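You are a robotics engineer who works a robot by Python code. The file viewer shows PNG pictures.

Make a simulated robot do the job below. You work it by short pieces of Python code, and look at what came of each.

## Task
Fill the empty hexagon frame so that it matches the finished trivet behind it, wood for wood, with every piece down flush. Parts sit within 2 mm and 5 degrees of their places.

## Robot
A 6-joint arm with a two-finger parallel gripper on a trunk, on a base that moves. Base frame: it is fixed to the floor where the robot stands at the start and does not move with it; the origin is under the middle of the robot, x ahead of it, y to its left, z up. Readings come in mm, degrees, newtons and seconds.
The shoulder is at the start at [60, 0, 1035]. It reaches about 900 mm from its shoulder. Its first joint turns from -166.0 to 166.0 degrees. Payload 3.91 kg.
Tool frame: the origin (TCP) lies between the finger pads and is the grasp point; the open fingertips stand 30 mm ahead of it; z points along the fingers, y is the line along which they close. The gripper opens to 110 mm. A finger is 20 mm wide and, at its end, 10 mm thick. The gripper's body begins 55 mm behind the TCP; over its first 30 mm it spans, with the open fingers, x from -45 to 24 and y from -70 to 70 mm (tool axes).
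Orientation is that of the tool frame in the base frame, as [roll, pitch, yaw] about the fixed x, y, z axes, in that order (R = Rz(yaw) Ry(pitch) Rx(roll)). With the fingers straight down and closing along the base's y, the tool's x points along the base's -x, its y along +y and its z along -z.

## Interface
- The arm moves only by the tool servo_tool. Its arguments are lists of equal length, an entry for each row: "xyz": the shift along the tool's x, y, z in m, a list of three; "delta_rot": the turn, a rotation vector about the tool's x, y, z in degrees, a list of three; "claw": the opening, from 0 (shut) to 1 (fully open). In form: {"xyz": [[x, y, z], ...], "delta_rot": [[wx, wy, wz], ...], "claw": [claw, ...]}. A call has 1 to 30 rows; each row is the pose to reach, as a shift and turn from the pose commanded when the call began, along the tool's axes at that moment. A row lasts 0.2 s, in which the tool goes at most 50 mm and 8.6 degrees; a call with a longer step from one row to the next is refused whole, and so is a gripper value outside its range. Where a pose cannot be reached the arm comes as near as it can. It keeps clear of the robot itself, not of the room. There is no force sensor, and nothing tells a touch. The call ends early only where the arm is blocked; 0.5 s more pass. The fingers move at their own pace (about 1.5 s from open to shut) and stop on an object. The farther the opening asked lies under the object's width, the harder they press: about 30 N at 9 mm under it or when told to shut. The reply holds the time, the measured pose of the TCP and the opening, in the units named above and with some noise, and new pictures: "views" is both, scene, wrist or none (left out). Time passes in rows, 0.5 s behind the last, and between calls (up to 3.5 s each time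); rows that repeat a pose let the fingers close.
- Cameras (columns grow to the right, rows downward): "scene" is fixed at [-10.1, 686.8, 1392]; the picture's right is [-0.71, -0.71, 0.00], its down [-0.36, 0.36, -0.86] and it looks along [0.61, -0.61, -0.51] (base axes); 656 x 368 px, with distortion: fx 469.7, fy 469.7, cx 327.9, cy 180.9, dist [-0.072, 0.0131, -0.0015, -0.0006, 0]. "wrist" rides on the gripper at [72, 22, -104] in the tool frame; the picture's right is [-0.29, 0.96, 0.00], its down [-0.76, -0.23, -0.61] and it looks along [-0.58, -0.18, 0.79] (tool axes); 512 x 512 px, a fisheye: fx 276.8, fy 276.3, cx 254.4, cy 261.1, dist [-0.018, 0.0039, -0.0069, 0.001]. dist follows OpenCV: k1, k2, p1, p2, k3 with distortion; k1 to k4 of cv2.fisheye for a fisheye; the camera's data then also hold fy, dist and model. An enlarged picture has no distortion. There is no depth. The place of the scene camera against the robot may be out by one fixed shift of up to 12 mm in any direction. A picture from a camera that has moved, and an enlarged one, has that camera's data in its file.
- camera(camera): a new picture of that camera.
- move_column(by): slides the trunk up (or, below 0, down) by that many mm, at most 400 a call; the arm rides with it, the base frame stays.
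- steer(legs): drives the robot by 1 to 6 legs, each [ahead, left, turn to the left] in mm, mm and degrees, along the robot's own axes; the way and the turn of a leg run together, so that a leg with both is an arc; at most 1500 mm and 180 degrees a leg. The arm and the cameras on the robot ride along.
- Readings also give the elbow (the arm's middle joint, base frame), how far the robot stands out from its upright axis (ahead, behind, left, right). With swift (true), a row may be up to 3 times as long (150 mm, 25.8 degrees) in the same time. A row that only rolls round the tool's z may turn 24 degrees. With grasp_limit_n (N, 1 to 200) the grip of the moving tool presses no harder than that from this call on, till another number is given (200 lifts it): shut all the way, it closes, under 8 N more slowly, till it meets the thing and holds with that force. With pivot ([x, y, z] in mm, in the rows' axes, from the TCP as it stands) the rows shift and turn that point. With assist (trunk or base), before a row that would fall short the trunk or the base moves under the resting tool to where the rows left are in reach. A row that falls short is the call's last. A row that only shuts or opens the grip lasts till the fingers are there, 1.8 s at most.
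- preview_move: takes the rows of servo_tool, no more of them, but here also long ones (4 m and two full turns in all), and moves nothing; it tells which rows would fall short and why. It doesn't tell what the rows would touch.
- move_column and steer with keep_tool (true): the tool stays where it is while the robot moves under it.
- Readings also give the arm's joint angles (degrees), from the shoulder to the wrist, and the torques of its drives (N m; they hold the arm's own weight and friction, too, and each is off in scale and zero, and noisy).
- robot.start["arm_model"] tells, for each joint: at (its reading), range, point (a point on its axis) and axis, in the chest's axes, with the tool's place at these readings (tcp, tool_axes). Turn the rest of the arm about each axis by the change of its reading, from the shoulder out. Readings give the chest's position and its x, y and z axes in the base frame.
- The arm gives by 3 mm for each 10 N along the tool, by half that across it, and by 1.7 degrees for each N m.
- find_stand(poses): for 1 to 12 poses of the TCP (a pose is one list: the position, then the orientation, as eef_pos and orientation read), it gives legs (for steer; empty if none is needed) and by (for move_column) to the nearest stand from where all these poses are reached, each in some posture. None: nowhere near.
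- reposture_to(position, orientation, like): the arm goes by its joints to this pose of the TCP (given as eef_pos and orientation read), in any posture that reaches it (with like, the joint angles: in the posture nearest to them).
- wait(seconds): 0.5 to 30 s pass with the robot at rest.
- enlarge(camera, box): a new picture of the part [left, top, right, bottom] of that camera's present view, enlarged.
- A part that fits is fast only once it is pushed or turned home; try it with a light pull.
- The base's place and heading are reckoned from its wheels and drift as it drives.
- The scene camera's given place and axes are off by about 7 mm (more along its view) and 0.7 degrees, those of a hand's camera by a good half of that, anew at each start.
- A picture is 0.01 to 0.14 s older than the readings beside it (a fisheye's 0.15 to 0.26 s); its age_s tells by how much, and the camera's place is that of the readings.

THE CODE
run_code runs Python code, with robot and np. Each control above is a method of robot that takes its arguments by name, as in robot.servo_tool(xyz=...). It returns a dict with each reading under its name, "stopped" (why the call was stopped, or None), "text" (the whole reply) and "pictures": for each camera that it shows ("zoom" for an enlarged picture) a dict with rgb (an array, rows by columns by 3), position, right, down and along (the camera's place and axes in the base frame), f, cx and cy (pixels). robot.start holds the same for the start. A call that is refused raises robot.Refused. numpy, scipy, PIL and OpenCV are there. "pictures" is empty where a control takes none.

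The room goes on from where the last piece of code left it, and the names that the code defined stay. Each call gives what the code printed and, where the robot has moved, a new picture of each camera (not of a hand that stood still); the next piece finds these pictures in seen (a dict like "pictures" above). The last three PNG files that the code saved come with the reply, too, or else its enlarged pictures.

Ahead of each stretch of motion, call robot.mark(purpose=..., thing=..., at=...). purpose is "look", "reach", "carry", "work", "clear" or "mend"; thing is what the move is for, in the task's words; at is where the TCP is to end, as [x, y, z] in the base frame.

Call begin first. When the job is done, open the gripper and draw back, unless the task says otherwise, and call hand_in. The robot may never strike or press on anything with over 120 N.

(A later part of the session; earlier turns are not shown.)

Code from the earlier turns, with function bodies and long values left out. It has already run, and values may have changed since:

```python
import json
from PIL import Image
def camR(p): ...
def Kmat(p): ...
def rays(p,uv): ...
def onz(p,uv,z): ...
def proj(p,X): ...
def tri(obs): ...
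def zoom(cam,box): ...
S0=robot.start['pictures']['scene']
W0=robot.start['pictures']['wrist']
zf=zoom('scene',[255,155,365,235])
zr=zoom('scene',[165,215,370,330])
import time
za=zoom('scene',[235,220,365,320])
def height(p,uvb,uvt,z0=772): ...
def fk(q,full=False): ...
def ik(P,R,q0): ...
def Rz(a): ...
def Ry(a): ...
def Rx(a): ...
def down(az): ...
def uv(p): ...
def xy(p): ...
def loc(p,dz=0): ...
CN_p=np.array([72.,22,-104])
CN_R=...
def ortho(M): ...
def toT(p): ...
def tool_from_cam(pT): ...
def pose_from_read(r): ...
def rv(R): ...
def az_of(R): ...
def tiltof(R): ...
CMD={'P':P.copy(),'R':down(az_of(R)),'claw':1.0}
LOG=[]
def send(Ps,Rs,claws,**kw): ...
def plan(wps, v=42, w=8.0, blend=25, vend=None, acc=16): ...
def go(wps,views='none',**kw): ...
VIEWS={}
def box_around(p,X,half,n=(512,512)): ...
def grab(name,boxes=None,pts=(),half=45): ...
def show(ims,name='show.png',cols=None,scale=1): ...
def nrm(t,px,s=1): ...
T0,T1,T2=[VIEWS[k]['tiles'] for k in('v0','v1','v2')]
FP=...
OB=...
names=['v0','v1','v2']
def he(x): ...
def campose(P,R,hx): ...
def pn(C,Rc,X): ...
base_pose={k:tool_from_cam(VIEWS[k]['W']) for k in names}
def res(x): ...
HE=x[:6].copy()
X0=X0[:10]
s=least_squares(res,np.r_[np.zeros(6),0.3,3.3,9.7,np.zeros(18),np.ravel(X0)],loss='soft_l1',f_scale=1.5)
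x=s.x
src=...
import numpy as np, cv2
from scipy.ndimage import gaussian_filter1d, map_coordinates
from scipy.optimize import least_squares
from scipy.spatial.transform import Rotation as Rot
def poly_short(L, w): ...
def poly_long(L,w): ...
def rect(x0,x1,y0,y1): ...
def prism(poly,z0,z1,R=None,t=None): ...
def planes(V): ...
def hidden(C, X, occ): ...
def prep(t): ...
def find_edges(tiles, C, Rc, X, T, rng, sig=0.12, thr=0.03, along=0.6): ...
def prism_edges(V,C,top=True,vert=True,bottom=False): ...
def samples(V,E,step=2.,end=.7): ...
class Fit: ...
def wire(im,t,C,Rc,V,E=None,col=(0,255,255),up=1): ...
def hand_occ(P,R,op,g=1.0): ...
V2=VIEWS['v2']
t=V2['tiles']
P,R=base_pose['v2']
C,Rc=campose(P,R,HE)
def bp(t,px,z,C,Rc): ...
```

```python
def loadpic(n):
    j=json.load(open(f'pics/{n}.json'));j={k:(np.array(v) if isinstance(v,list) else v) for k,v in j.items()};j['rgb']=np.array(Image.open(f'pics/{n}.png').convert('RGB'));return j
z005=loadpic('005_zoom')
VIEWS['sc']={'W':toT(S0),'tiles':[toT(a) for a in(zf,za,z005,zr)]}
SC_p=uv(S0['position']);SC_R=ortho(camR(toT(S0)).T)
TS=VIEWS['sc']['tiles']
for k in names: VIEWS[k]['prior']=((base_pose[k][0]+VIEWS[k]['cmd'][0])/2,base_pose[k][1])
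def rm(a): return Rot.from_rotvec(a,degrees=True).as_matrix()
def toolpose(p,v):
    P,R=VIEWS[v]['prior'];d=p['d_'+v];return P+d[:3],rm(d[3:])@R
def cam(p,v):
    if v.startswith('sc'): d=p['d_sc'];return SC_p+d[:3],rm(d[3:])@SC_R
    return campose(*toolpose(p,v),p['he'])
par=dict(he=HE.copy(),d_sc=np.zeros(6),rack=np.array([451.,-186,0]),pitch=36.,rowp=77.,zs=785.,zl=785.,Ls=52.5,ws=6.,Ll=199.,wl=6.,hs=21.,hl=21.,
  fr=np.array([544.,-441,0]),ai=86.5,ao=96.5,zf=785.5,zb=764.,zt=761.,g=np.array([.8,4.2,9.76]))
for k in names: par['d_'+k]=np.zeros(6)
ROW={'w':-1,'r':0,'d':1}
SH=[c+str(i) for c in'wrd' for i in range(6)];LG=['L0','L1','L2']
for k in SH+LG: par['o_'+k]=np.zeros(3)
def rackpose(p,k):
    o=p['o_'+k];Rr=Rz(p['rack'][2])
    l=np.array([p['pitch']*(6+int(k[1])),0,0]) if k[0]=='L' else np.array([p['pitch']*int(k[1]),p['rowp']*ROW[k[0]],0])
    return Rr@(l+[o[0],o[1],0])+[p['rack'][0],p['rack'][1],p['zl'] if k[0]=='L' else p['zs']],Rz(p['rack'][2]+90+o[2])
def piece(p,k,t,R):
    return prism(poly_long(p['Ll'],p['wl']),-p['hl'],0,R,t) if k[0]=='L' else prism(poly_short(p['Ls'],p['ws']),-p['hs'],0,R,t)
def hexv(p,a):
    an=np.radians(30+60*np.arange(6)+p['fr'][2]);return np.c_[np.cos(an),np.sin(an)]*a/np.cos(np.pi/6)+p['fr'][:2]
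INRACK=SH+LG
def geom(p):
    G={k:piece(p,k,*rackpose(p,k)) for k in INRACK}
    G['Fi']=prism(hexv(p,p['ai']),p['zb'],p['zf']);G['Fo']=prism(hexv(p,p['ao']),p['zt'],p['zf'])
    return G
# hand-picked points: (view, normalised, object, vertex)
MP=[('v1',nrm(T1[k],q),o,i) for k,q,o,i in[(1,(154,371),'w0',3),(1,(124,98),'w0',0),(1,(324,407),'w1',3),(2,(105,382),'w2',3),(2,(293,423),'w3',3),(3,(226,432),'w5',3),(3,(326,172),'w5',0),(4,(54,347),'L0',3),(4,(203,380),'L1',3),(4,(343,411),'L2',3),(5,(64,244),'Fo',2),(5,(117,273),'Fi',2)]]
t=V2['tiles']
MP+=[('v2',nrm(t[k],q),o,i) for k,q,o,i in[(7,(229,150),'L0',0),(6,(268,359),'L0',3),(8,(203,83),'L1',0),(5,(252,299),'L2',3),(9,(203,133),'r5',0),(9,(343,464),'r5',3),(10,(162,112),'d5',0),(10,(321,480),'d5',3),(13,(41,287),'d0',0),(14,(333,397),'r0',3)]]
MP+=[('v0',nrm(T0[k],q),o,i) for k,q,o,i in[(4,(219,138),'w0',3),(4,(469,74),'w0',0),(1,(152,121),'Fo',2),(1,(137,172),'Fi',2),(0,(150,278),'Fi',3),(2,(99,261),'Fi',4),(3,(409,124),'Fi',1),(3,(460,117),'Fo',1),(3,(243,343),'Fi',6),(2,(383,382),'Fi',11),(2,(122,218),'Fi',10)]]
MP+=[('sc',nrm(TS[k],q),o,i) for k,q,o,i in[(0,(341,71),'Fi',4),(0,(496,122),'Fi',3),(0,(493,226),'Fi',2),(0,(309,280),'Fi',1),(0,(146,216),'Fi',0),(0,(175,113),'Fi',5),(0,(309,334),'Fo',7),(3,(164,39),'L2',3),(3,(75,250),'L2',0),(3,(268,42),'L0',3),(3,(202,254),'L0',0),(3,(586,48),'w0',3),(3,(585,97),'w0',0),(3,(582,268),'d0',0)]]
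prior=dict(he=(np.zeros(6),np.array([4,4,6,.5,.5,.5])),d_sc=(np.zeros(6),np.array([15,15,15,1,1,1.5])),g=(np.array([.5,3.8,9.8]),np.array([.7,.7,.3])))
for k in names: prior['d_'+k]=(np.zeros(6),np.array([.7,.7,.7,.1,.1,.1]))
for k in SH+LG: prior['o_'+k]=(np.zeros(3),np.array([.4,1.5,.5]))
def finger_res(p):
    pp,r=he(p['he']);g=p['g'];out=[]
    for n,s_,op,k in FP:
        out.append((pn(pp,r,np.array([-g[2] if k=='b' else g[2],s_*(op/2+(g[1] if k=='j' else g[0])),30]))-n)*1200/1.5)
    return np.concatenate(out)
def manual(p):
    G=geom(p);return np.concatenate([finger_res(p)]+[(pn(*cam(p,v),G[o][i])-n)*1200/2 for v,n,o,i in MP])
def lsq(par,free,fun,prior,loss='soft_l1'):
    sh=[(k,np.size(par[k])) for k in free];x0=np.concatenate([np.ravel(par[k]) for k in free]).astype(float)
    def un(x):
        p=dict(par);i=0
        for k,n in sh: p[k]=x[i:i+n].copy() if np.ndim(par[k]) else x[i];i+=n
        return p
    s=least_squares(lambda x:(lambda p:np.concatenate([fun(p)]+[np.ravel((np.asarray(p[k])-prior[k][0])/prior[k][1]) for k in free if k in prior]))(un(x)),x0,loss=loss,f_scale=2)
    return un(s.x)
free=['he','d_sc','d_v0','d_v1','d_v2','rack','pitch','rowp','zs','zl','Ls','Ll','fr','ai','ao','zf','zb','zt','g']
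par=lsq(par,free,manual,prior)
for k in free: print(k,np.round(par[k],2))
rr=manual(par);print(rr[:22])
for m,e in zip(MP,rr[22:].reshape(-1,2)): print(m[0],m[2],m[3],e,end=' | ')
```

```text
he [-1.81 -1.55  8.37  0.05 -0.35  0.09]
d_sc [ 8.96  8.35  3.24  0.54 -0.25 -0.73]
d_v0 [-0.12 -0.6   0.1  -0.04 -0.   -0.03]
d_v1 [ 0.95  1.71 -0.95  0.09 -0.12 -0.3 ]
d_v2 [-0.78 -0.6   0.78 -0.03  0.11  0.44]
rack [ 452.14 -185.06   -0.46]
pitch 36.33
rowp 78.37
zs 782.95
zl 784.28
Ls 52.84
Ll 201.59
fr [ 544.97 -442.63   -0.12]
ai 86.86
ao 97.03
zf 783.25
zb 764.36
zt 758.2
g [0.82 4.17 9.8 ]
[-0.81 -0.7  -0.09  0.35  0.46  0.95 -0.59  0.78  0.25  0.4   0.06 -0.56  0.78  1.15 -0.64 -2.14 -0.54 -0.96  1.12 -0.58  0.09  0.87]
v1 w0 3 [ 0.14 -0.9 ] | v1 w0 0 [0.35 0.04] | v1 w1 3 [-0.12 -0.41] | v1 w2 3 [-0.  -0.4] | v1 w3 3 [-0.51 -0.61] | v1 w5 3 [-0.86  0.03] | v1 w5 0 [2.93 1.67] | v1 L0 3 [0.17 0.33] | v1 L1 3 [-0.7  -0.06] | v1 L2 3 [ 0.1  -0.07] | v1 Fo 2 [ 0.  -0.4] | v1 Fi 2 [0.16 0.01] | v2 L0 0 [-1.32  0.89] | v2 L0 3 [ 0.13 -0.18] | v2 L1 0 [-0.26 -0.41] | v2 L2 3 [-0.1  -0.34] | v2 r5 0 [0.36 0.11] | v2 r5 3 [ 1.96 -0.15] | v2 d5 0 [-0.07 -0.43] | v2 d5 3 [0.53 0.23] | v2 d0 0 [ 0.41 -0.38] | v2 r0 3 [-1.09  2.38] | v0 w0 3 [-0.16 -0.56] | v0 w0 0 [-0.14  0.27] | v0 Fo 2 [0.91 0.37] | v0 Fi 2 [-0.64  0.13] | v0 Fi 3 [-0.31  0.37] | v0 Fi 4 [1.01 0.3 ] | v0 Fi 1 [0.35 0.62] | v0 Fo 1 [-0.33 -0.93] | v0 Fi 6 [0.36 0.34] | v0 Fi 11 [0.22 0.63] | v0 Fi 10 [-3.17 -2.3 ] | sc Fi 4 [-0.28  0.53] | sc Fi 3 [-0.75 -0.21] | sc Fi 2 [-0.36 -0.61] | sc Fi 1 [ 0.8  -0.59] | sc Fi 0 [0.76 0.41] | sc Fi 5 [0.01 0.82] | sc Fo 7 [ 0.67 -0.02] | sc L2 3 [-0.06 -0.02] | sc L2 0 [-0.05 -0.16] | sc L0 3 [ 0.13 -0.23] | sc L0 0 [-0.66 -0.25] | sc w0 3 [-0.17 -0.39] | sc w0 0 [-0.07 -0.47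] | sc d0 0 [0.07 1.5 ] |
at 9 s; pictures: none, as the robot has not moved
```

```python
for k in names: prior['d_'+k]=(np.zeros(6),np.array([.8,.8,.8,.2,.2,.3]))
free=['he','d_sc','d_v0','d_v1','d_v2','rack','pitch','rowp','zs','zl','Ls','Ll','fr','ai','ao','zf','zb','zt','g']
par=lsq(par,free,manual,prior)
F=Fit(par,prior,geom,cam)
def frame_walls(G,g=-.15):
    Vi,Vo=G['Fi'],G['Fo'];W=[]
    for i in range(6):
        j=(i+1)%6;W.append((prism(np.array([Vi[i,:2],Vo[i,:2],Vo[j,:2],Vi[j,:2]]),Vo[6,2],Vo[0,2]),g))
    return W
def meas_scene(F,v,rng,objs=None,step=2.5,extra_occ=(),frame=True,wt=1):
    p=F.par;G=F.geom(p);C,Rc=F.cam(p,v);tiles=VIEWS[v]['tiles']
    hand=[] if v.startswith('sc') else hand_occ(*toolpose(p,v),VIEWS[v].get('op',VIEWS[v]['claw']*110),1.5)
    pcs=[k for k in G if k not in('Fi','Fo')]
    walls=frame_walls(G)
    for k in (objs if objs is not None else pcs):
        V=G[k];S=samples(V,prism_edges(V,C),step*(2 if k[0]=='L' else 1));ctr=V[:6].mean(0)
        near=[(G[o],.3) for o in pcs if o!=k and (o[0]=='L' or np.linalg.norm(G[o][:6].mean(0)-ctr)<(160 if k[0]=='L' else 90))]
        inr=k in INRACK
        keep=lambda X:((X[:,2]>p['zs']-11)|(not inr))&((k[0]!='L')|(np.linalg.norm((X-ctr)[:,:2],axis=1)>8))
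        F.measure(v,tiles,k,V,S,hand+near+list(extra_occ)+([] if inr else [(w,.2) for w,_ in walls]),rng,keep,wt=wt)
    if frame:
        occ=hand+walls+[(G[o],.3) for o in pcs if o not in INRACK]+list(extra_occ)
        for k in('Fi','Fo'):
            V=G[k];N,d=planes(V);fv=N@C-d>0
            E=[(i,(i+1)%6,True) for i in range(6)]
            if k=='Fi': E+=[(6+i,6+(i+1)%6,False) for i in range(6) if not fv[i]]
            F.measure(v,tiles,k,V,samples(V,E,step*1.2,1.5),occ,rng,wt=wt,thr=.04)
free2=free+['ws','wl']+['o_'+k for k in SH+LG];free2.remove('zt')
for rng in(1.2,.8,.5):
    F.M=[]
    for v in names+['sc']: meas_scene(F,v,rng*(1.5 if v=='sc' else 1),step=3.5)
    print(F.solve(free2,fs=rng/6,extra=finger_res,nfev=6))
for k in free2: print(k,np.round(F.par[k],2),np.round(F.sd[k],2))
show([F.draw('v1',T1[i]) for i in(1,3,5)]+[F.draw('v2',V2['tiles'][i]) for i in(9,10,5)]+[F.draw('v0',T0[i]) for i in(0,1,3)],cols=3)
```

```text
(3764, np.float64(0.12539452847917376))
(3855, np.float64(0.10450282230852906))
(3740, np.float64(0.0977775382545292))
he [-2.55 -1.69  7.99  0.01 -0.01  0.05] [0.32 0.31 0.35 0.1  0.11 0.08]
d_sc [14.15  5.52  5.39  0.67  0.47 -0.6 ] [2.08 2.05 1.36 0.03 0.04 0.14]
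d_v0 [-0.22 -0.61  0.7   0.09 -0.08 -0.23] [0.71 0.69 0.49 0.1  0.12 0.13]
d_v1 [ 1.32  1.67 -0.66  0.15 -0.03 -0.33] [0.48 0.48 0.47 0.11 0.11 0.13]
d_v2 [-1.14 -1.08 -0.05 -0.02  0.2   0.58] [0.64 0.6  0.48 0.11 0.1  0.13]
rack [ 451.6  -185.32   -0.32] [0.6  0.67 0.15]
pitch 36.33 0.1
rowp 77.68 0.48
zs 783.62 0.74
zl 783.36 0.74
Ls 52.87 0.14
Ll 201.43 0.53
fr [ 545.   -443.16   -0.3 ] [0.6  0.69 0.14]
ai 87.55 0.23
ao 97.69 0.25
zf 782.71 0.74
zb 761.59 0.79
g [0.81 4.17 9.79] [0.12 0.13 0.07]
ws 6.89 0.03
wl 7.08 0.05
o_w0 [ 0.02 -0.05  0.04] [0.18 0.56 0.14]
o_w1 [ 0.   -0.06  0.01] [0.15 0.55 0.14]
o_w2 [ 0.01 -0.02 -0.05] [0.14 0.55 0.14]
o_w3 [ 0.02  0.   -0.11] [0.13 0.55 0.14]
o_w4 [-0.01  0.09 -0.15] [0.14 0.55 0.2 ]
o_w5 [-0.07  0.12 -0.14] [0.15 0.56 0.2 ]
o_r0 [ 0.03  0.04 -0.02] [0.16 0.36 0.16]
o_r1 [-0.    0.01  0.05] [0.13 0.35 0.16]
o_r2 [-0.02 -0.    0.05] [0.11 0.34 0.16]
o_r3 [0.02 0.04 0.06] [0.1  0.33 0.14]
o_r4 [0.04 0.05 0.1 ] [0.1  0.34 0.15]
o_r5 [-0.01  0.01  0.13] [0.12 0.34 0.15]
o_d0 [-0.02  0.04 -0.02] [0.19 0.56 0.21]
o_d1 [-0.05  0.02  0.09] [0.16 0.55 0.19]
o_d2 [ 0.01  0.04 -0.01] [0.14 0.55 0.19]
o_d3 [ 0.01  0.05 -0.05] [0.13 0.55 0.18]
o_d4 [ 0.02  0.   -0.  ] [0.14 0.55 0.16]
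o_d5 [ 0.   -0.07  0.09] [0.15 0.55 0.16]
o_L0 [-0.01 -0.08  0.01] [0.14 0.35 0.07]
o_L1 [ 0.02 -0.09  0.  ] [0.18 0.37 0.07]
o_L2 [ 0.01 -0.14 -0.01] [0.21 0.39 0.08]
at 9 s; pictures: show.png
```

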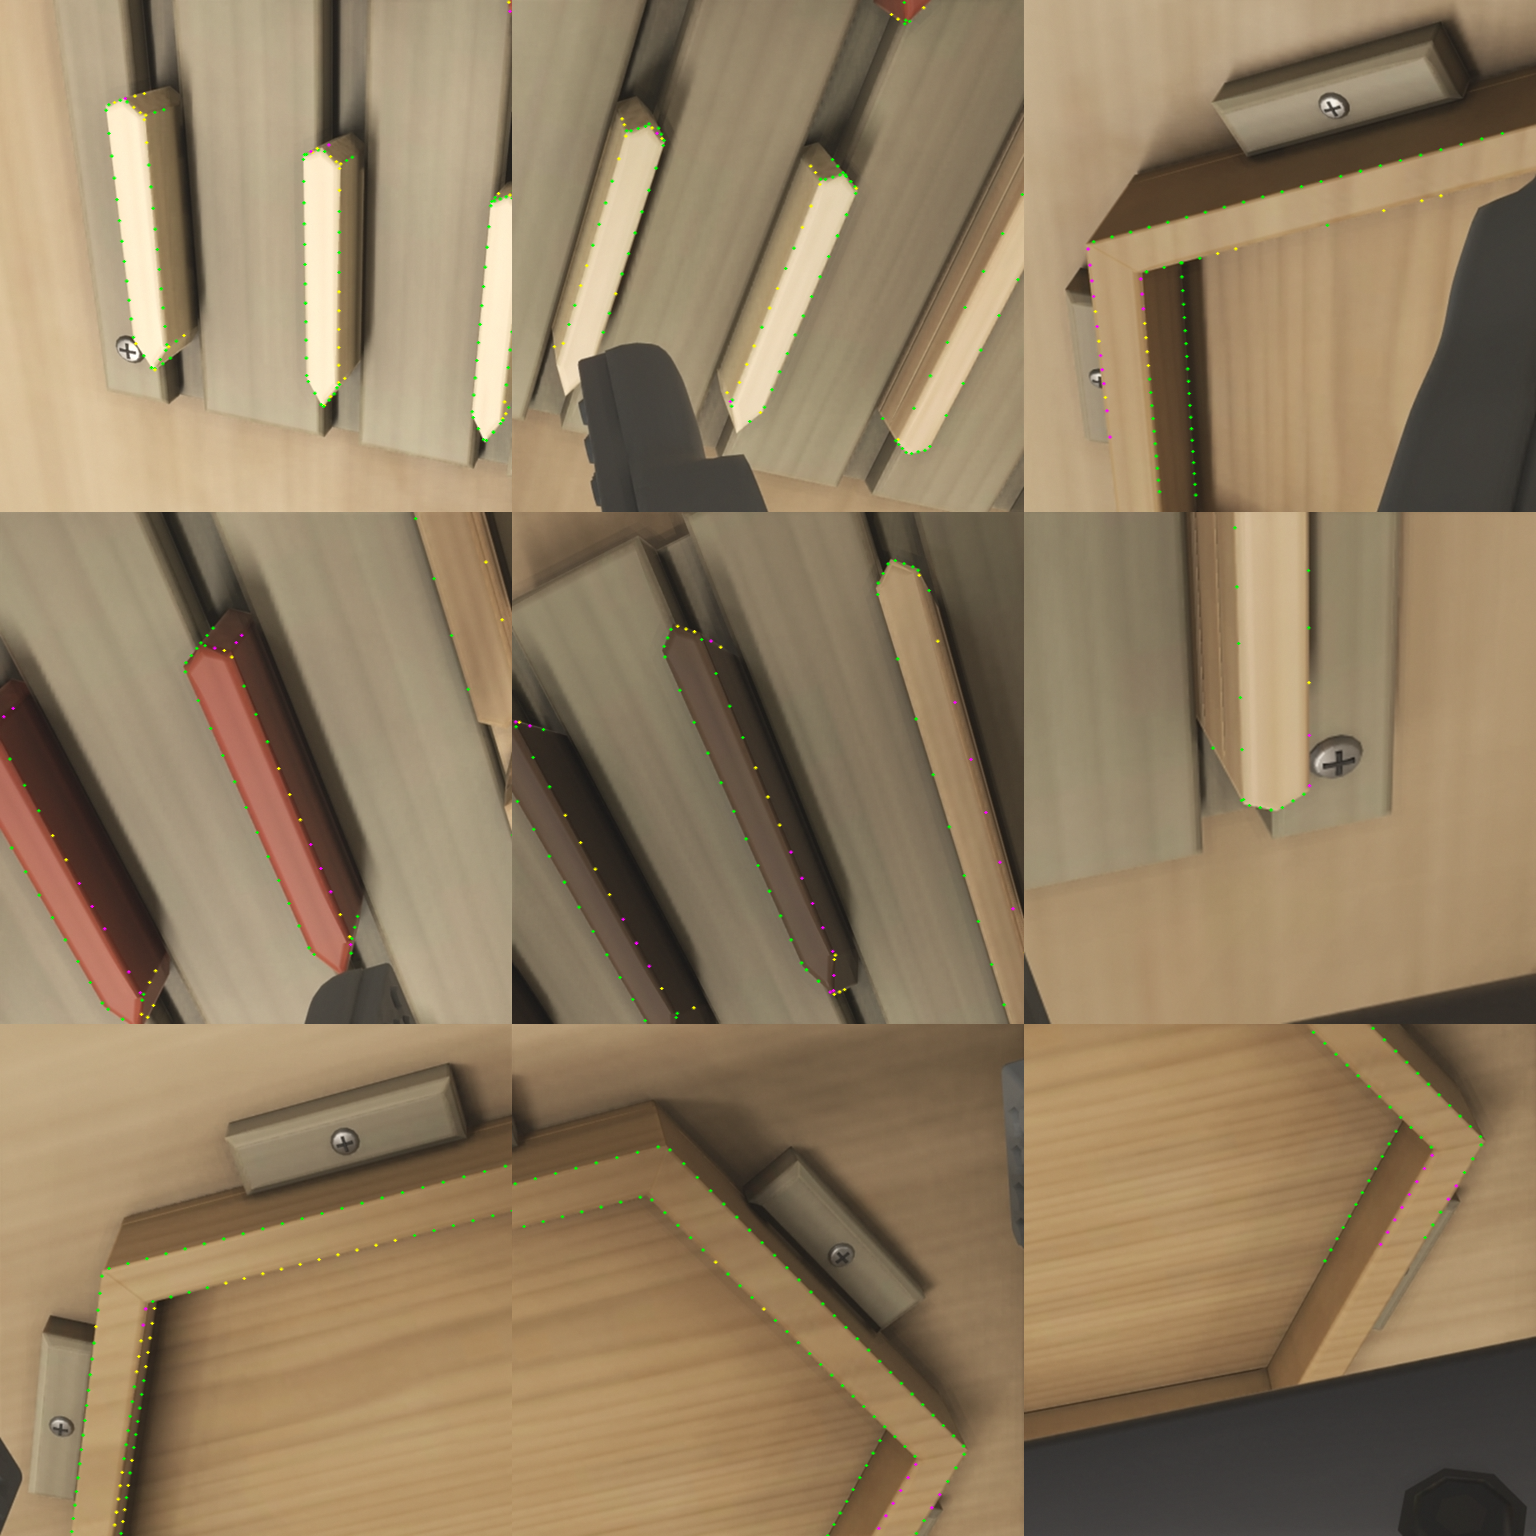

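```python
src=open('ef.py').read()
# add a lens warp: true normalised -> normalised as in the pictures
src=src.replace("m['r']=r=np.sum((c[:,:2]/c[:,2:]-m['obs'])","m['r']=r=np.sum((s.warp(p,m['v'],c[:,:2]/c[:,2:])-m['obs'])")
src=src.replace("def find_edges(tiles,C,Rc,X,T,rng,sig=.12,thr=.03,along=.6):","def find_edges(tiles,C,Rc,X,T,rng,sig=.12,thr=.03,along=.6,wp=lambda n:n):")
src=src.replace("c=(X-C)@Rc;n=c[:,:2]/c[:,2:];c2=(X+T*.5-C)@Rc;tn=c2[:,:2]/c2[:,2:]-n","c=(X-C)@Rc;n=wp(c[:,:2]/c[:,2:]);c2=(X+T*.5-C)@Rc;tn=wp(c2[:,:2]/c2[:,2:])-n")
src=src.replace("rng,thr=thr)","rng,thr=thr,wp=lambda n:s.warp(s.par,v,n))")
src=src.replace("zip(tp(c[:,:2]/c[:,2:]),m['r'])","zip(tp(s.warp(s.par,v,c[:,:2]/c[:,2:])),m['r'])")
src=src.replace("class Fit:\n","class Fit:\n    def warp(s,p,v,n): return lens(p,v,n)\n")
src+='''
def lens(p,v,n):
    if v.startswith('sc'): return n*(1+p.get('ks',0)/100)
    k=p.get('k')
    if k is None: return n
    r=np.linalg.norm(n,axis=-1,keepdims=True)+1e-12;th=np.arctan(r)
    return n*(1+k[0]/100)*np.tan(th*(1+k[1]/100+k[2]/100*th**2))/r*np.array([1,1+k[3]/100])
'''
open('ef.py','w').write(src);exec(src)
def finger_res(p):
    pp,r=he(p['he']);g=p['g'];out=[]
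    for n,s_,op,k in FP:
        out.append((lens(p,'v',pn(pp,r,np.array([-g[2] if k=='b' else g[2],s_*(op/2+(g[1] if k=='j' else g[0])),30])))-n)*1200/1.5)
    return np.concatenate(out)
par=dict(F.par);par['k']=np.zeros(4);par['ks']=0.
for k in SH+LG: par['o_'+k]=np.zeros(3)
prior['k']=(np.zeros(4),np.array([2,2,2,1]));prior['ks']=(0,2)
F=Fit(par,prior,geom,cam)
free2=free+['ws','wl','k','ks'];free2.remove('zt')
for rng in(.8,.6,.5,.4):
    F.M=[]
    for v in names+['sc']: meas_scene(F,v,rng*(1.5 if v=='sc' else 1),step=3.5)
    print(F.solve(free2,fs=rng/6,extra=finger_res,nfev=6))
for k in free2: print(k,np.round(F.par[k],2),np.round(F.sd[k],2))
for v in names+['sc']:
    r=np.concatenate([m['r'] for m in F.M if m['v']==v]);sl=np.concatenate([m['sil'] for m in F.M if m['v']==v]);print(v,len(r),np.median(abs(r[sl])),np.median(abs(r[~sl])))
show([F.draw('v1',T1[i]) for i in(1,3,5)]+[F.draw('v2',V2['tiles'][i]) for i in(9,10,5)]+[F.draw('v0',T0[i]) for i in(0,1,3)],cols=3)
```

```text
(3860, np.float64(0.10841335972094976))
(3804, np.float64(0.10410491105341314))
(3728, np.float64(0.09987379576935504))
(3578, np.float64(0.09049566277739662))
he [-2.79 -1.78  8.1  -0.01  0.03  0.06] [0.61 0.35 0.4  0.11 0.16 0.08]
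d_sc [13.49  9.51  6.84  0.63  0.43 -0.61] [2.1  3.85 2.36 0.03 0.04 0.14]
d_v0 [-0.17 -0.6   0.64  0.05 -0.06 -0.24] [0.72 0.69 0.49 0.11 0.12 0.13]
d_v1 [ 1.26  1.54 -0.62  0.15 -0.03 -0.35] [0.48 0.5  0.47 0.11 0.11 0.13]
d_v2 [-1.13 -0.98 -0.03 -0.03  0.15  0.58] [0.64 0.62 0.48 0.12 0.1  0.13]
rack [ 451.41 -185.15   -0.35] [0.62 0.67 0.14]
pitch 36.37 0.1
rowp 77.87 0.23
zs 783.34 0.75
zl 783.28 0.76
Ls 53.02 0.16
Ll 201.8 0.59
fr [ 544.84 -443.24   -0.32] [0.65 0.7  0.14]
ai 87.61 0.25
ao 97.72 0.28
zf 782.66 0.76
zb 761.57 0.81
g [0.81 4.17 9.8 ] [0.12 0.13 0.07]
ws 6.91 0.04
wl 7.09 0.05
k [-0.36  0.21 -0.18 -0.13] [0.7  0.63 0.32 0.18]
ks 0.31 0.37
v0 576 0.06840303581040538 0.09163035953398277
v1 887 0.05350094107743805 0.10926943371574462
v2 853 0.0345528530464373 0.14020152063580904
sc 1262 0.14893717216952085 0.14692457472968903
at 9 s; pictures: show.png
```

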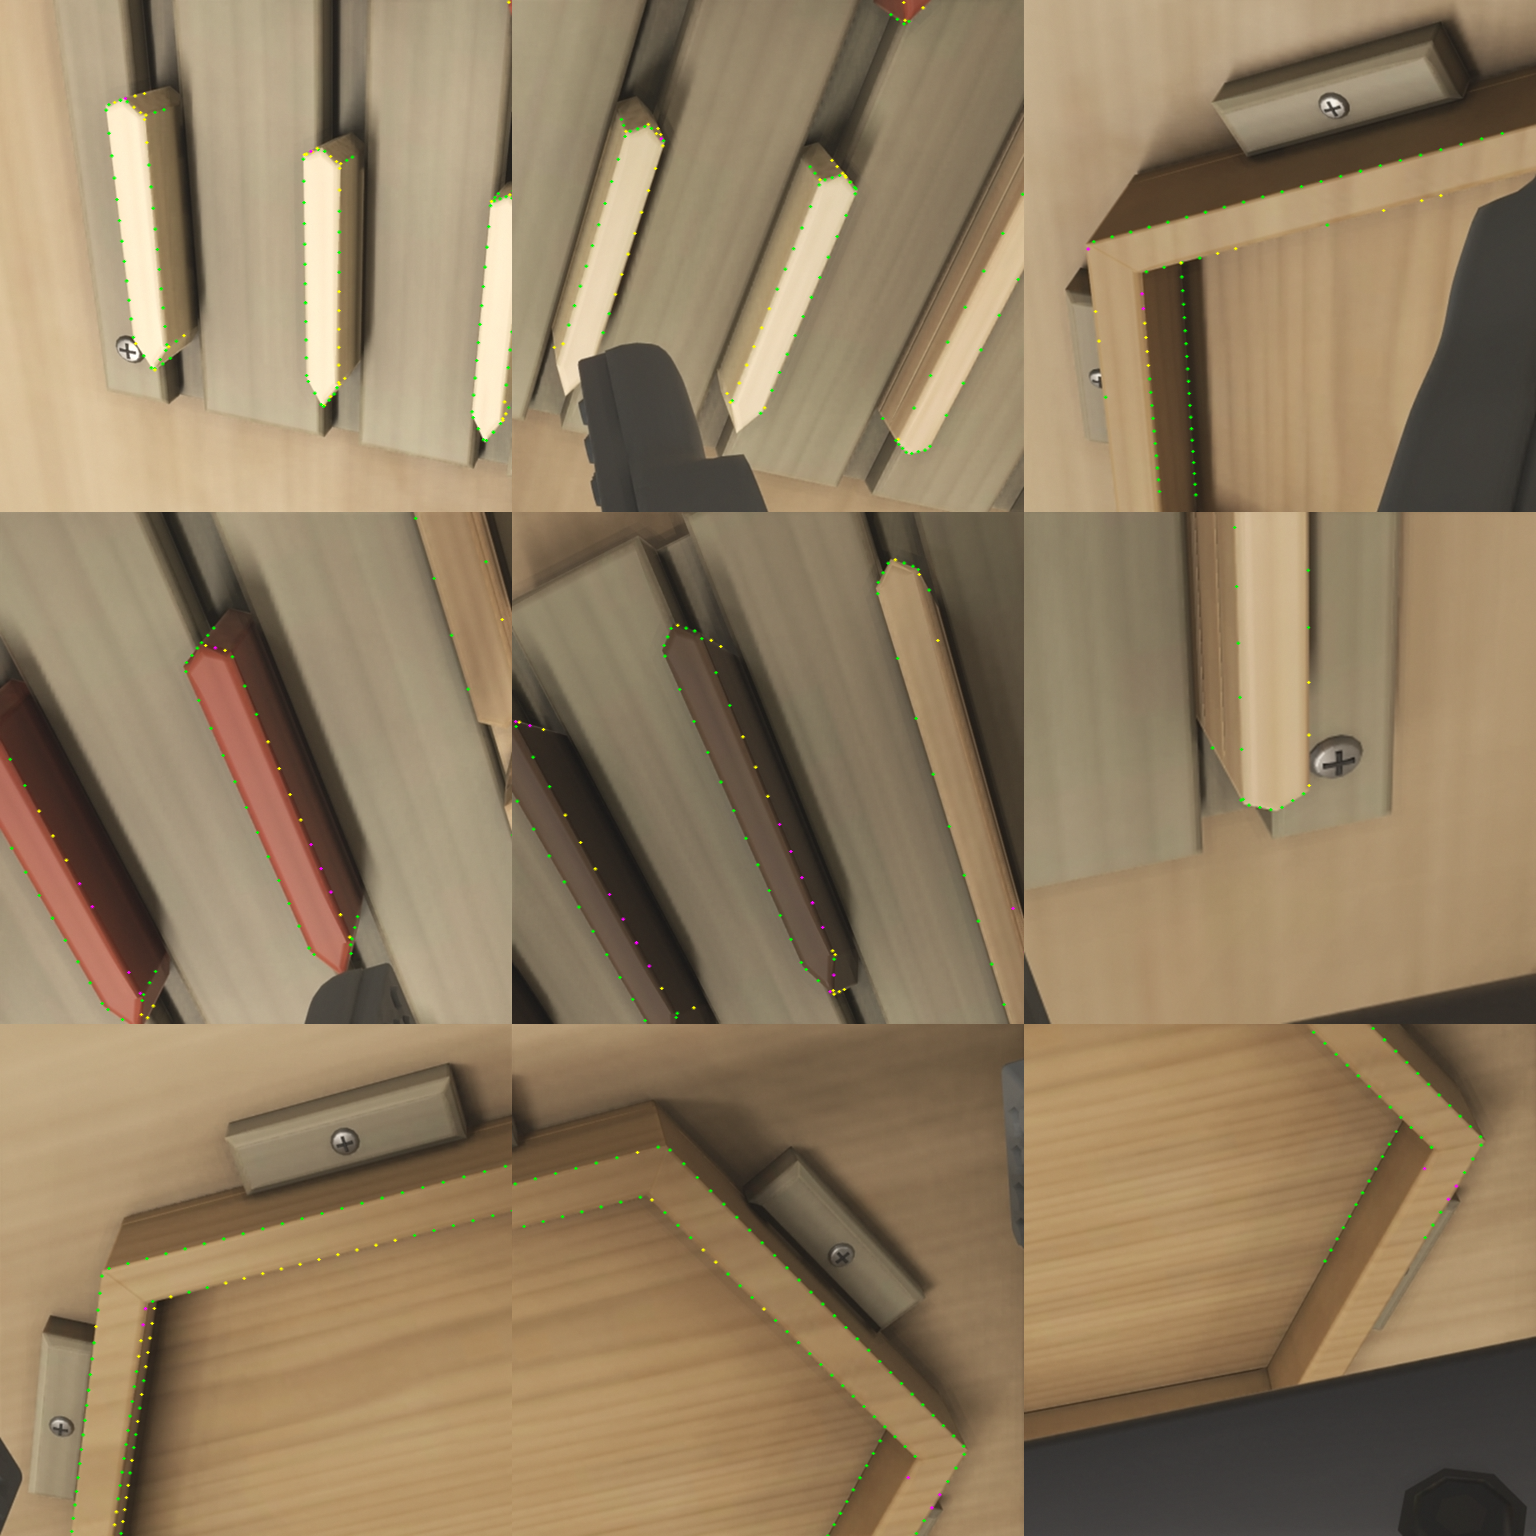

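```python
par=dict(F.par);par['k']=None;par['ks']=0.;prior['pitch']=(36.,.03)
for k in names: prior['d_'+k]=(np.zeros(6),np.array([.9,.9,.8,.15,.15,.45]))
F.par=par;free2=free+['ws','wl'];free2.remove('zt')
for rng in(.5,.4):
    print(F.solve(free2,fs=rng/6,extra=finger_res,nfev=6))
    F.M=[]
    for v in names+['sc']: meas_scene(F,v,rng*(1.5 if v=='sc' else 1),step=3.5)
print(F.solve(free2,fs=.07,extra=finger_res,nfev=6))
for k in free2: print(k,np.round(F.par[k],2))
PAR=dict(F.par);PAR['zt']=PAR['zb']-4
t0,R0=rackpose(PAR,'L0');print(t0,az_of(R0))
GD=9.0  # grip depth
tg=t0+R0@[28,0,0]+[0,0,30-GD]
robot.mark(purpose='reach',thing='bottom long strip',at=[float(a) for a in xy(tg)])
r=go([(tg+[0,0,22],down(az_of(R0)),0.2),(tg,down(az_of(R0)),0.2)],v=[30,14],blend=12)
```

```text
(3578, np.float64(0.09225894993376146))
(3706, np.float64(0.09691042133414529))
(3566, np.float64(0.09090486570449133))
he [-2.68 -1.74  8.15  0.    0.    0.05]
d_sc [14.18 -0.42  1.33  0.63  0.42 -0.6 ]
d_v0 [ 1.26  0.57  0.38  0.08 -0.08 -0.25]
d_v1 [ 1.1   1.32 -0.68  0.13 -0.04 -0.34]
d_v2 [-2.41 -1.89  0.3  -0.05  0.18  0.58]
rack [ 452.28 -185.82   -0.33]
pitch 36.03
rowp 77.08
zs 785.09
zl 785.01
Ls 52.49
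Ll 199.69
fr [ 544.9  -441.64   -0.31]
ai 86.87
ao 96.91
zf 784.17
zb 763.23
g [0.75 4.12 9.77]
ws 6.85
wl 7.03
[ 668.43 -187.07  785.01] 89.67032022239461
t 10.4 rows 5 cmd [ 668.59 -159.07  806.01] err [ 0.41 -1.94  0.49] rot [-0.2   0.1   0.23] open 21.8 q [ -9.   51.1  61.   -0.2  68.  100.5]
at 10 s; pictures: scene, wrist
```

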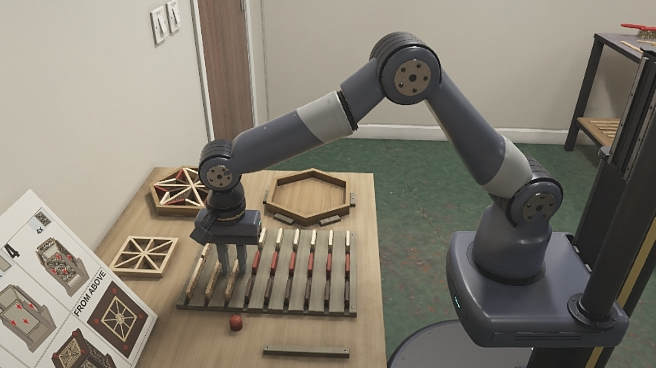

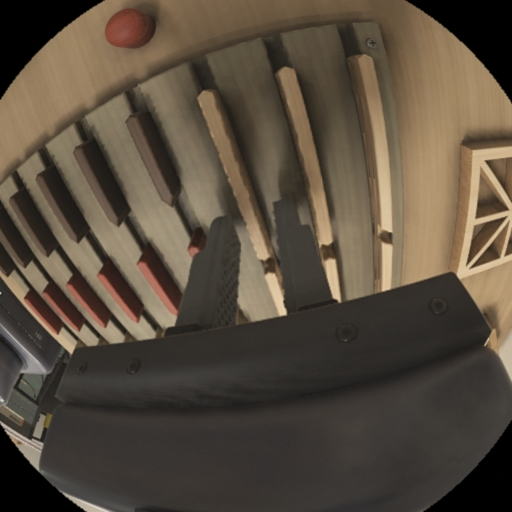

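```python
def profiles(tiles,C,Rc,X,T,rng,step=.15,sig=.22):
    c=(X-C)@Rc;n=c[:,:2]/c[:,2:];c2=(X+T*.5-C)@Rc;tn=c2[:,:2]/c2[:,2:]-n
    tn/=np.linalg.norm(tn,axis=1,keepdims=True)+1e-12;nn=np.c_[-tn[:,1],tn[:,0]];k=1/c[:,2]
    o=np.arange(-np.ceil(rng/step),np.ceil(rng/step)+1)*step;Gd=np.zeros((len(X),len(o)));done=c[:,2]<20;ok=np.zeros(len(X),bool)
    for t in sorted(tiles,key=lambda t:-t['f']):
        im=prep(t);h,w=im.shape[:2];px=n*t['f']+[t['cx'],t['cy']];mg=rng*k*t['f']*.7
        m=~done&(px[:,0]>mg)&(px[:,0]<w-1-mg)&(px[:,1]>mg)&(px[:,1]<h-1-mg)
        if not m.any(): continue
        done|=m;ok|=m;sc=k[m]*t['f'];al=np.linspace(-.6,.6,3)
        q=px[m][:,None,None,:]+sc[:,None,None,None]*(o[None,:,None,None]*nn[m][:,None,None,:]+al[None,None,:,None]*tn[m][:,None,None,:])
        pr=np.stack([map_coordinates(im[...,ch],[q[...,1],q[...,0]],order=1,mode='nearest').mean(2) for ch in range(3)],-1)
        Gd[m]=np.minimum(np.linalg.norm(gaussian_filter1d(pr,sig/step,axis=1,order=1,mode='nearest'),axis=2)*2.5*sig/step/1.73,.35)
    return o,Gd,nn,ok
def coarse(F,v,key,idx,spans,meas,rng=4.5):
    # grid search of par[key][idx] on edge profiles
    sv=F.M;F.M=[];rec=[]
    def fake(v_,tiles,o,V,S,occ,rng_,keep=None,wt=1,thr=0):
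        if not len(S): return
        C,Rc=F.cam(F.par,v_);a=S[:,0].astype(int);b=S[:,1].astype(int);t=S[:,2:3];X=V[a]*(1-t)+V[b]*t;T=V[b]-V[a];T/=np.linalg.norm(T,axis=1,keepdims=True)
        m=~hidden(C,X,occ)
        if keep is not None: m&=keep(X)
        if not m.any(): return
        oo,Gd,nn,ok=profiles(tiles,C,Rc,X[m],T[m],rng)
        if ok.any(): rec.append((o,a[m][ok],b[m][ok],t[m][ok],Gd[ok]*np.where(S[m,3][ok]>0,1,.6)[:,None],nn[ok],oo))
    F.measure=fake
    try: meas()
    finally: del F.measure;F.M=sv
    def pr(p):
        G=F.geom(p);C,Rc=F.cam(p,v);out=[]
        for o,a,b,t,_,nn,_ in rec:
            c=(G[o][a]*(1-t)+G[o][b]*t-C)@Rc;out.append(np.c_[np.sum(c[:,:2]/c[:,2:]*nn,1),c[:,2]])
        return np.concatenate(out)
    p0=pr(F.par);J=[]
    for i in idx:
        p=dict(F.par);p[key]=p[key].copy();p[key][i]+=.01;J.append((pr(p)[:,0]-p0[:,0])*p0[:,1]/.01)
    J=np.array(J);Gd=np.concatenate([r[4] for r in rec]);oo=rec[0][6]
    H=np.stack(np.meshgrid(*[np.linspace(-a,a,n) for a,n in spans],indexing='ij'),-1).reshape(-1,len(idx));sc=np.empty(len(H));ar=np.arange(len(Gd))
    for s in range(0,len(H),2000):
        j=np.clip(np.round((H[s:s+2000]@J-oo[0])/(oo[1]-oo[0])).astype(int),0,len(oo)-1);sc[s:s+2000]=Gd[ar,j].mean(1)
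    b=H[sc.argmax()];F.par[key]=F.par[key].copy();F.par[key][list(idx)]+=b
    return b,sc.max(),np.median(sc)
POSE_SD=np.array([1.5,1.5,1.,.25,.25,.6])
def cam_now(off=None):
    P=CMD['P']+(0 if off is None else off[:3]);R=CMD['R'] if off is None else rm(off[3:])@CMD['R']
    C,Rc=campose(P,R,PAR['he']);W=dict(W0);W.update(position=C,right=Rc[:,0],down=Rc[:,1],along=Rc[:,2]);return W
def cover(pts,half=45,mg=8):
    W=cam_now();px=proj(W,pts);px=px[(np.hypot(px[:,0]-254,px[:,1]-261)<290)&(px.min(1)>4)&(px.max(1)<508)];boxes=[]
    while len(px):
        cand=np.clip(np.concatenate([px+[a,b] for a in(-(half-mg),0,half-mg) for b in(-(half-mg),0,half-mg)]),half,512-half).round()
        ins=(np.abs(px[None]-cand[:,None]).max(2)<=half-mg+.6);b=ins.sum(1).argmax()
        if not ins[b].any(): break
        c=np.clip(((px[ins[b]].min(0)+px[ins[b]].max(0))/2).round(),half,512-half)
        boxes.append([c[0]-half,c[1]-half,c[0]+half,c[1]+half]);px=px[~ins[b]]
    return boxes
def outline(V,step=8):
    n=len(V)//2;return np.concatenate([np.linspace(V[i],V[(i+1)%n],max(2,int(np.linalg.norm(V[i]-V[(i+1)%n])/step)+1)) for i in range(n)])
def look(name,pts,op=None,half=45,boxes=()):
    op=CMD['claw']*110 if op is None else op
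    pts=pts[~hidden(cam_now()['position'],pts,hand_occ(CMD['P'],CMD['R'],op,0))]
    V=grab(name,boxes=list(boxes)+cover(pts,half));V['prior']=(CMD['P'].copy(),CMD['R'].copy());V['op']=op
    PAR['d_'+name]=np.zeros(6);prior['d_'+name]=(np.zeros(6),POSE_SD);return V
def locate(name,meas,extra_free=(),search=True,rngs=(.8,.5,.4),F=None):
    F=F or Fit(dict(PAR),prior,geom,cam);k='d_'+name
    if search: c=coarse(F,name,k,(0,1,2,5),[(3.2,17),(3.2,17),(1.6,5),(1.0,7)],lambda:meas(F,1))
    for rng in rngs:
        F.M=[];meas(F,rng);q=F.solve([k]+list(extra_free),fs=rng/6,nfev=6)
    PAR[k]=F.par[k];print(name,'off',F.par[k],'sd',F.sd[k],'n,med',q[0],round(q[1],3),('coarse',c[0],round(c[1],3),round(c[2],3)) if search else '')
    return F
G=geom(PAR);objs=['L0','L1','L2','d5','d4','r4']
t1=time.time()
V=look('v3',np.concatenate([outline(G[k]) for k in objs]));print(len(V['tiles']),time.time()-t1)
F=locate('v3',lambda F,rng:meas_scene(F,'v3',rng,objs,frame=False));print(time.time()-t1)
print(tool_from_cam(V['W'])[0]-CMD['P'])
show([F.draw('v3',t) for t in V['tiles'][:6]],cols=3)
```

```text
15 19.630800008773804
v3 off [-2.09 -0.53  1.68 -0.21  0.48 -0.06] sd [0.19 0.13 0.09 0.1  0.17 0.07] n,med 155 0.128 ('coarse', array([-2.4, -0.4,  1.6,  0. ]), np.float64(0.069), np.float64(0.037))
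20.02165150642395
[-0.19 -0.96 -0.7 ]
at 10 s; pictures: show.png
```

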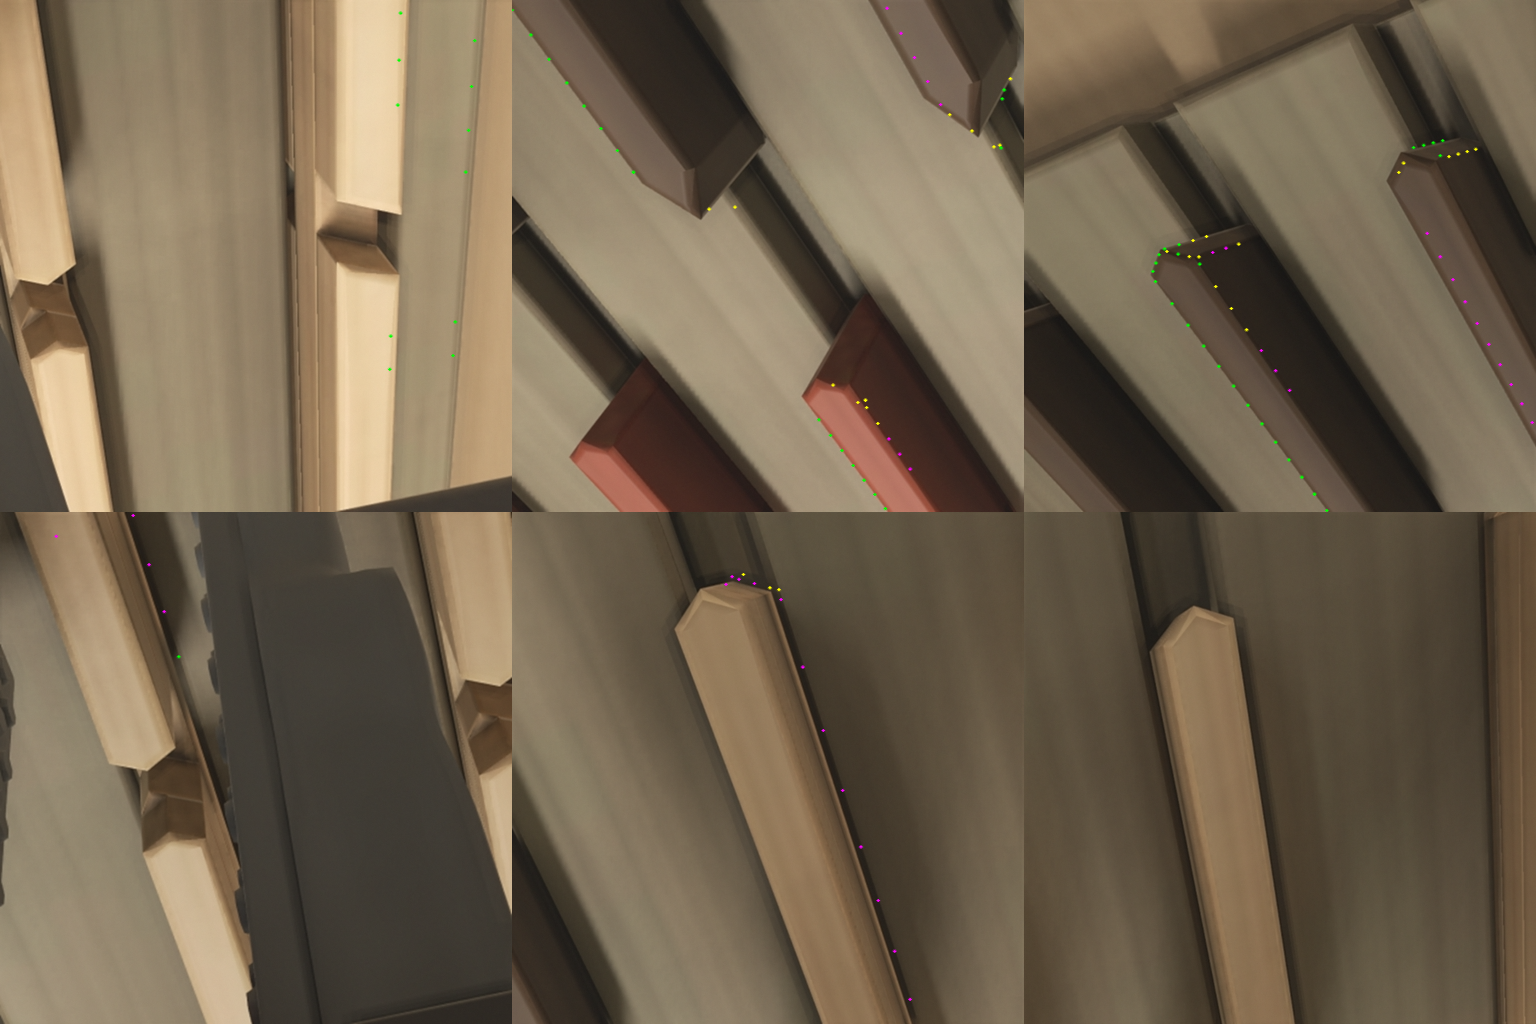

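```python
def overlay(name,p,tiles=None,objs=None,cols=3,fn='show.png',G=None,scale=1):
    G=G or geom(p);C,Rc=cam(p,name);ims=[]
    for t in (tiles or VIEWS[name]['tiles']):
        im=t['rgb'].copy()
        for k in (objs or G): wire(im,t,C,Rc,G[k],prism_edges(G[k],C,vert=True))
        ims.append(im)
    show(ims,fn,cols,scale)
PAR['d_v3']=np.zeros(6)
overlay('v3',PAR,VIEWS['v3']['tiles'][:9],scale=.8)
```

```text
at 10 s; pictures: show.png
```

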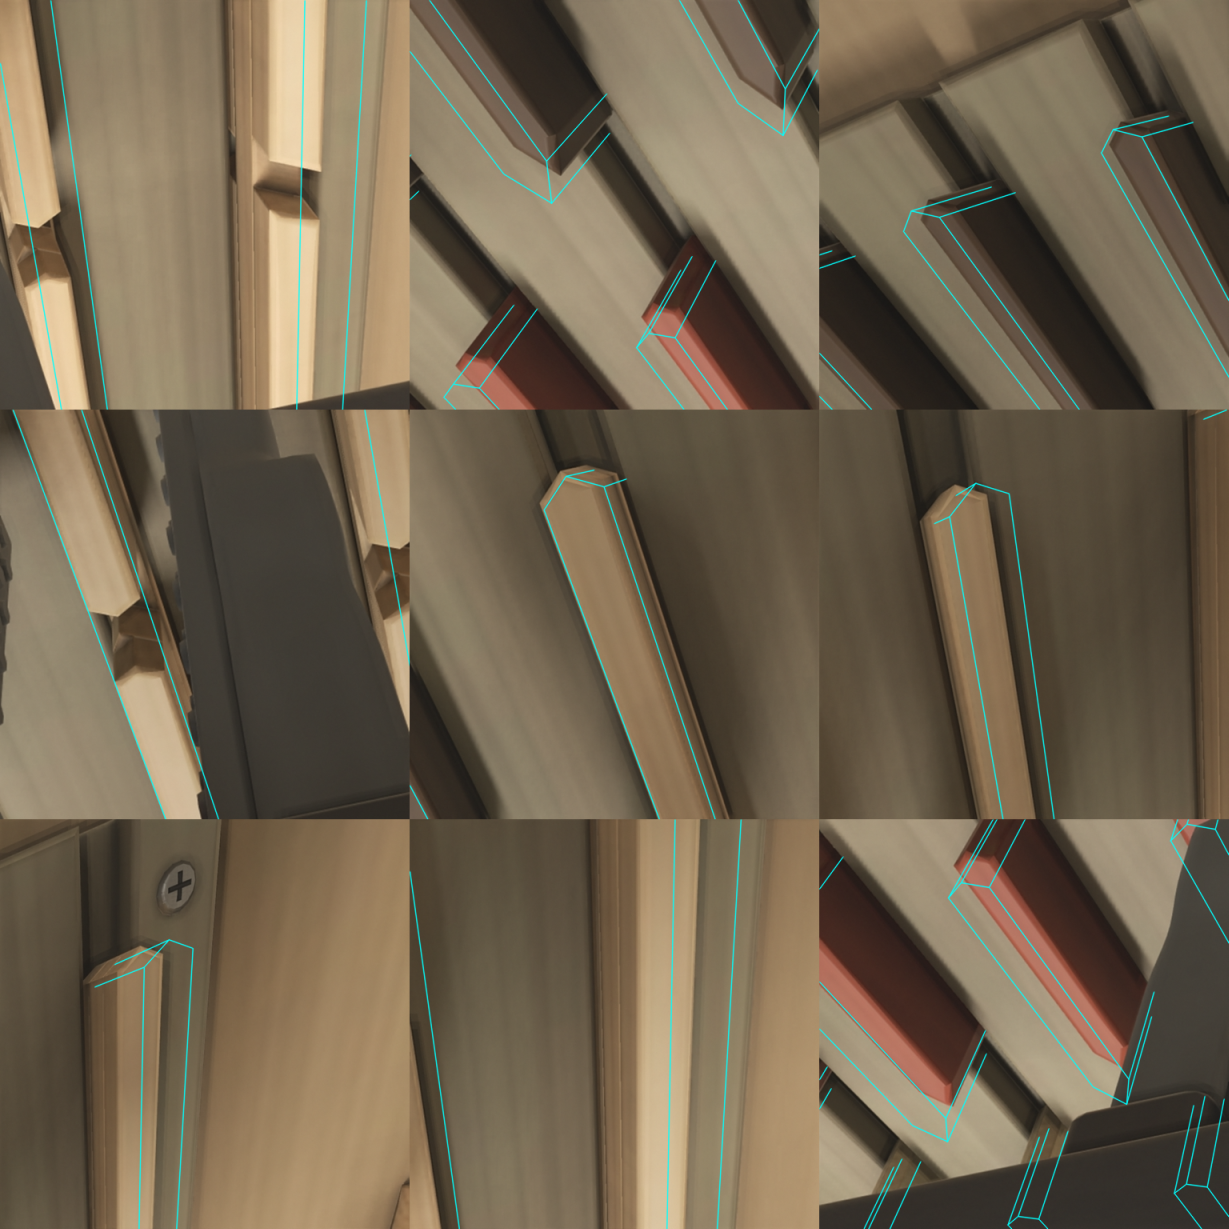

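```python
for c,R_,r in LOG: print(c,r['joint angles'],r['joint torques'],r['chest position'],r['trunk travel left (down, up)'],r['robot x, y, heading'])
zz=toT(zoom('scene',[180,235,290,297]))
C,Rc=cam(PAR,'sc');im=cv2.resize(zz['rgb'],None,fx=2,fy=2,interpolation=cv2.INTER_CUBIC)
im0=im.copy()
for V_,_ in hand_occ(CMD['P'],CMD['R'],22)[0:3:2]: wire(im,zz,C,Rc,V_,up=2)
for k in('L0','L1'): wire(im,zz,C,Rc,G[k],up=2,col=(255,255,0))
show([im0,im],cols=1)
```

```text
[ 570. -262.  905.] [1.5, 28.8, 0.0, 80.3, 0.2, 71.0, 59.6] [0.9, -15.08, -0.24, -7.57, -0.02, 0.08, 0.08] [216.2, -159.9, 914.7] [-355.0, 235.0] [212.9, -161.2, 43.3]
[ 668. -200.  856.] [-4.8, 46.9, 0.0, 59.8, -0.2, 73.3, 96.3] [0.89, -20.29, -0.21, -7.71, 0.0, -0.06, 0.05] [215.4, -159.5, 915.2] [-355.0, 235.0] [212.9, -161.2, 43.3]
[ 668.59 -159.07  806.01] [-9.0, 51.1, 0.0, 61.0, -0.2, 68.0, 100.5] [0.86, -21.2, -0.26, -7.63, 0.0, -0.04, 0.06] [215.4, -159.4, 915.2] [-355.0, 235.0] [212.9, -161.2, 43.3]
at 10 s; pictures: show.png
```

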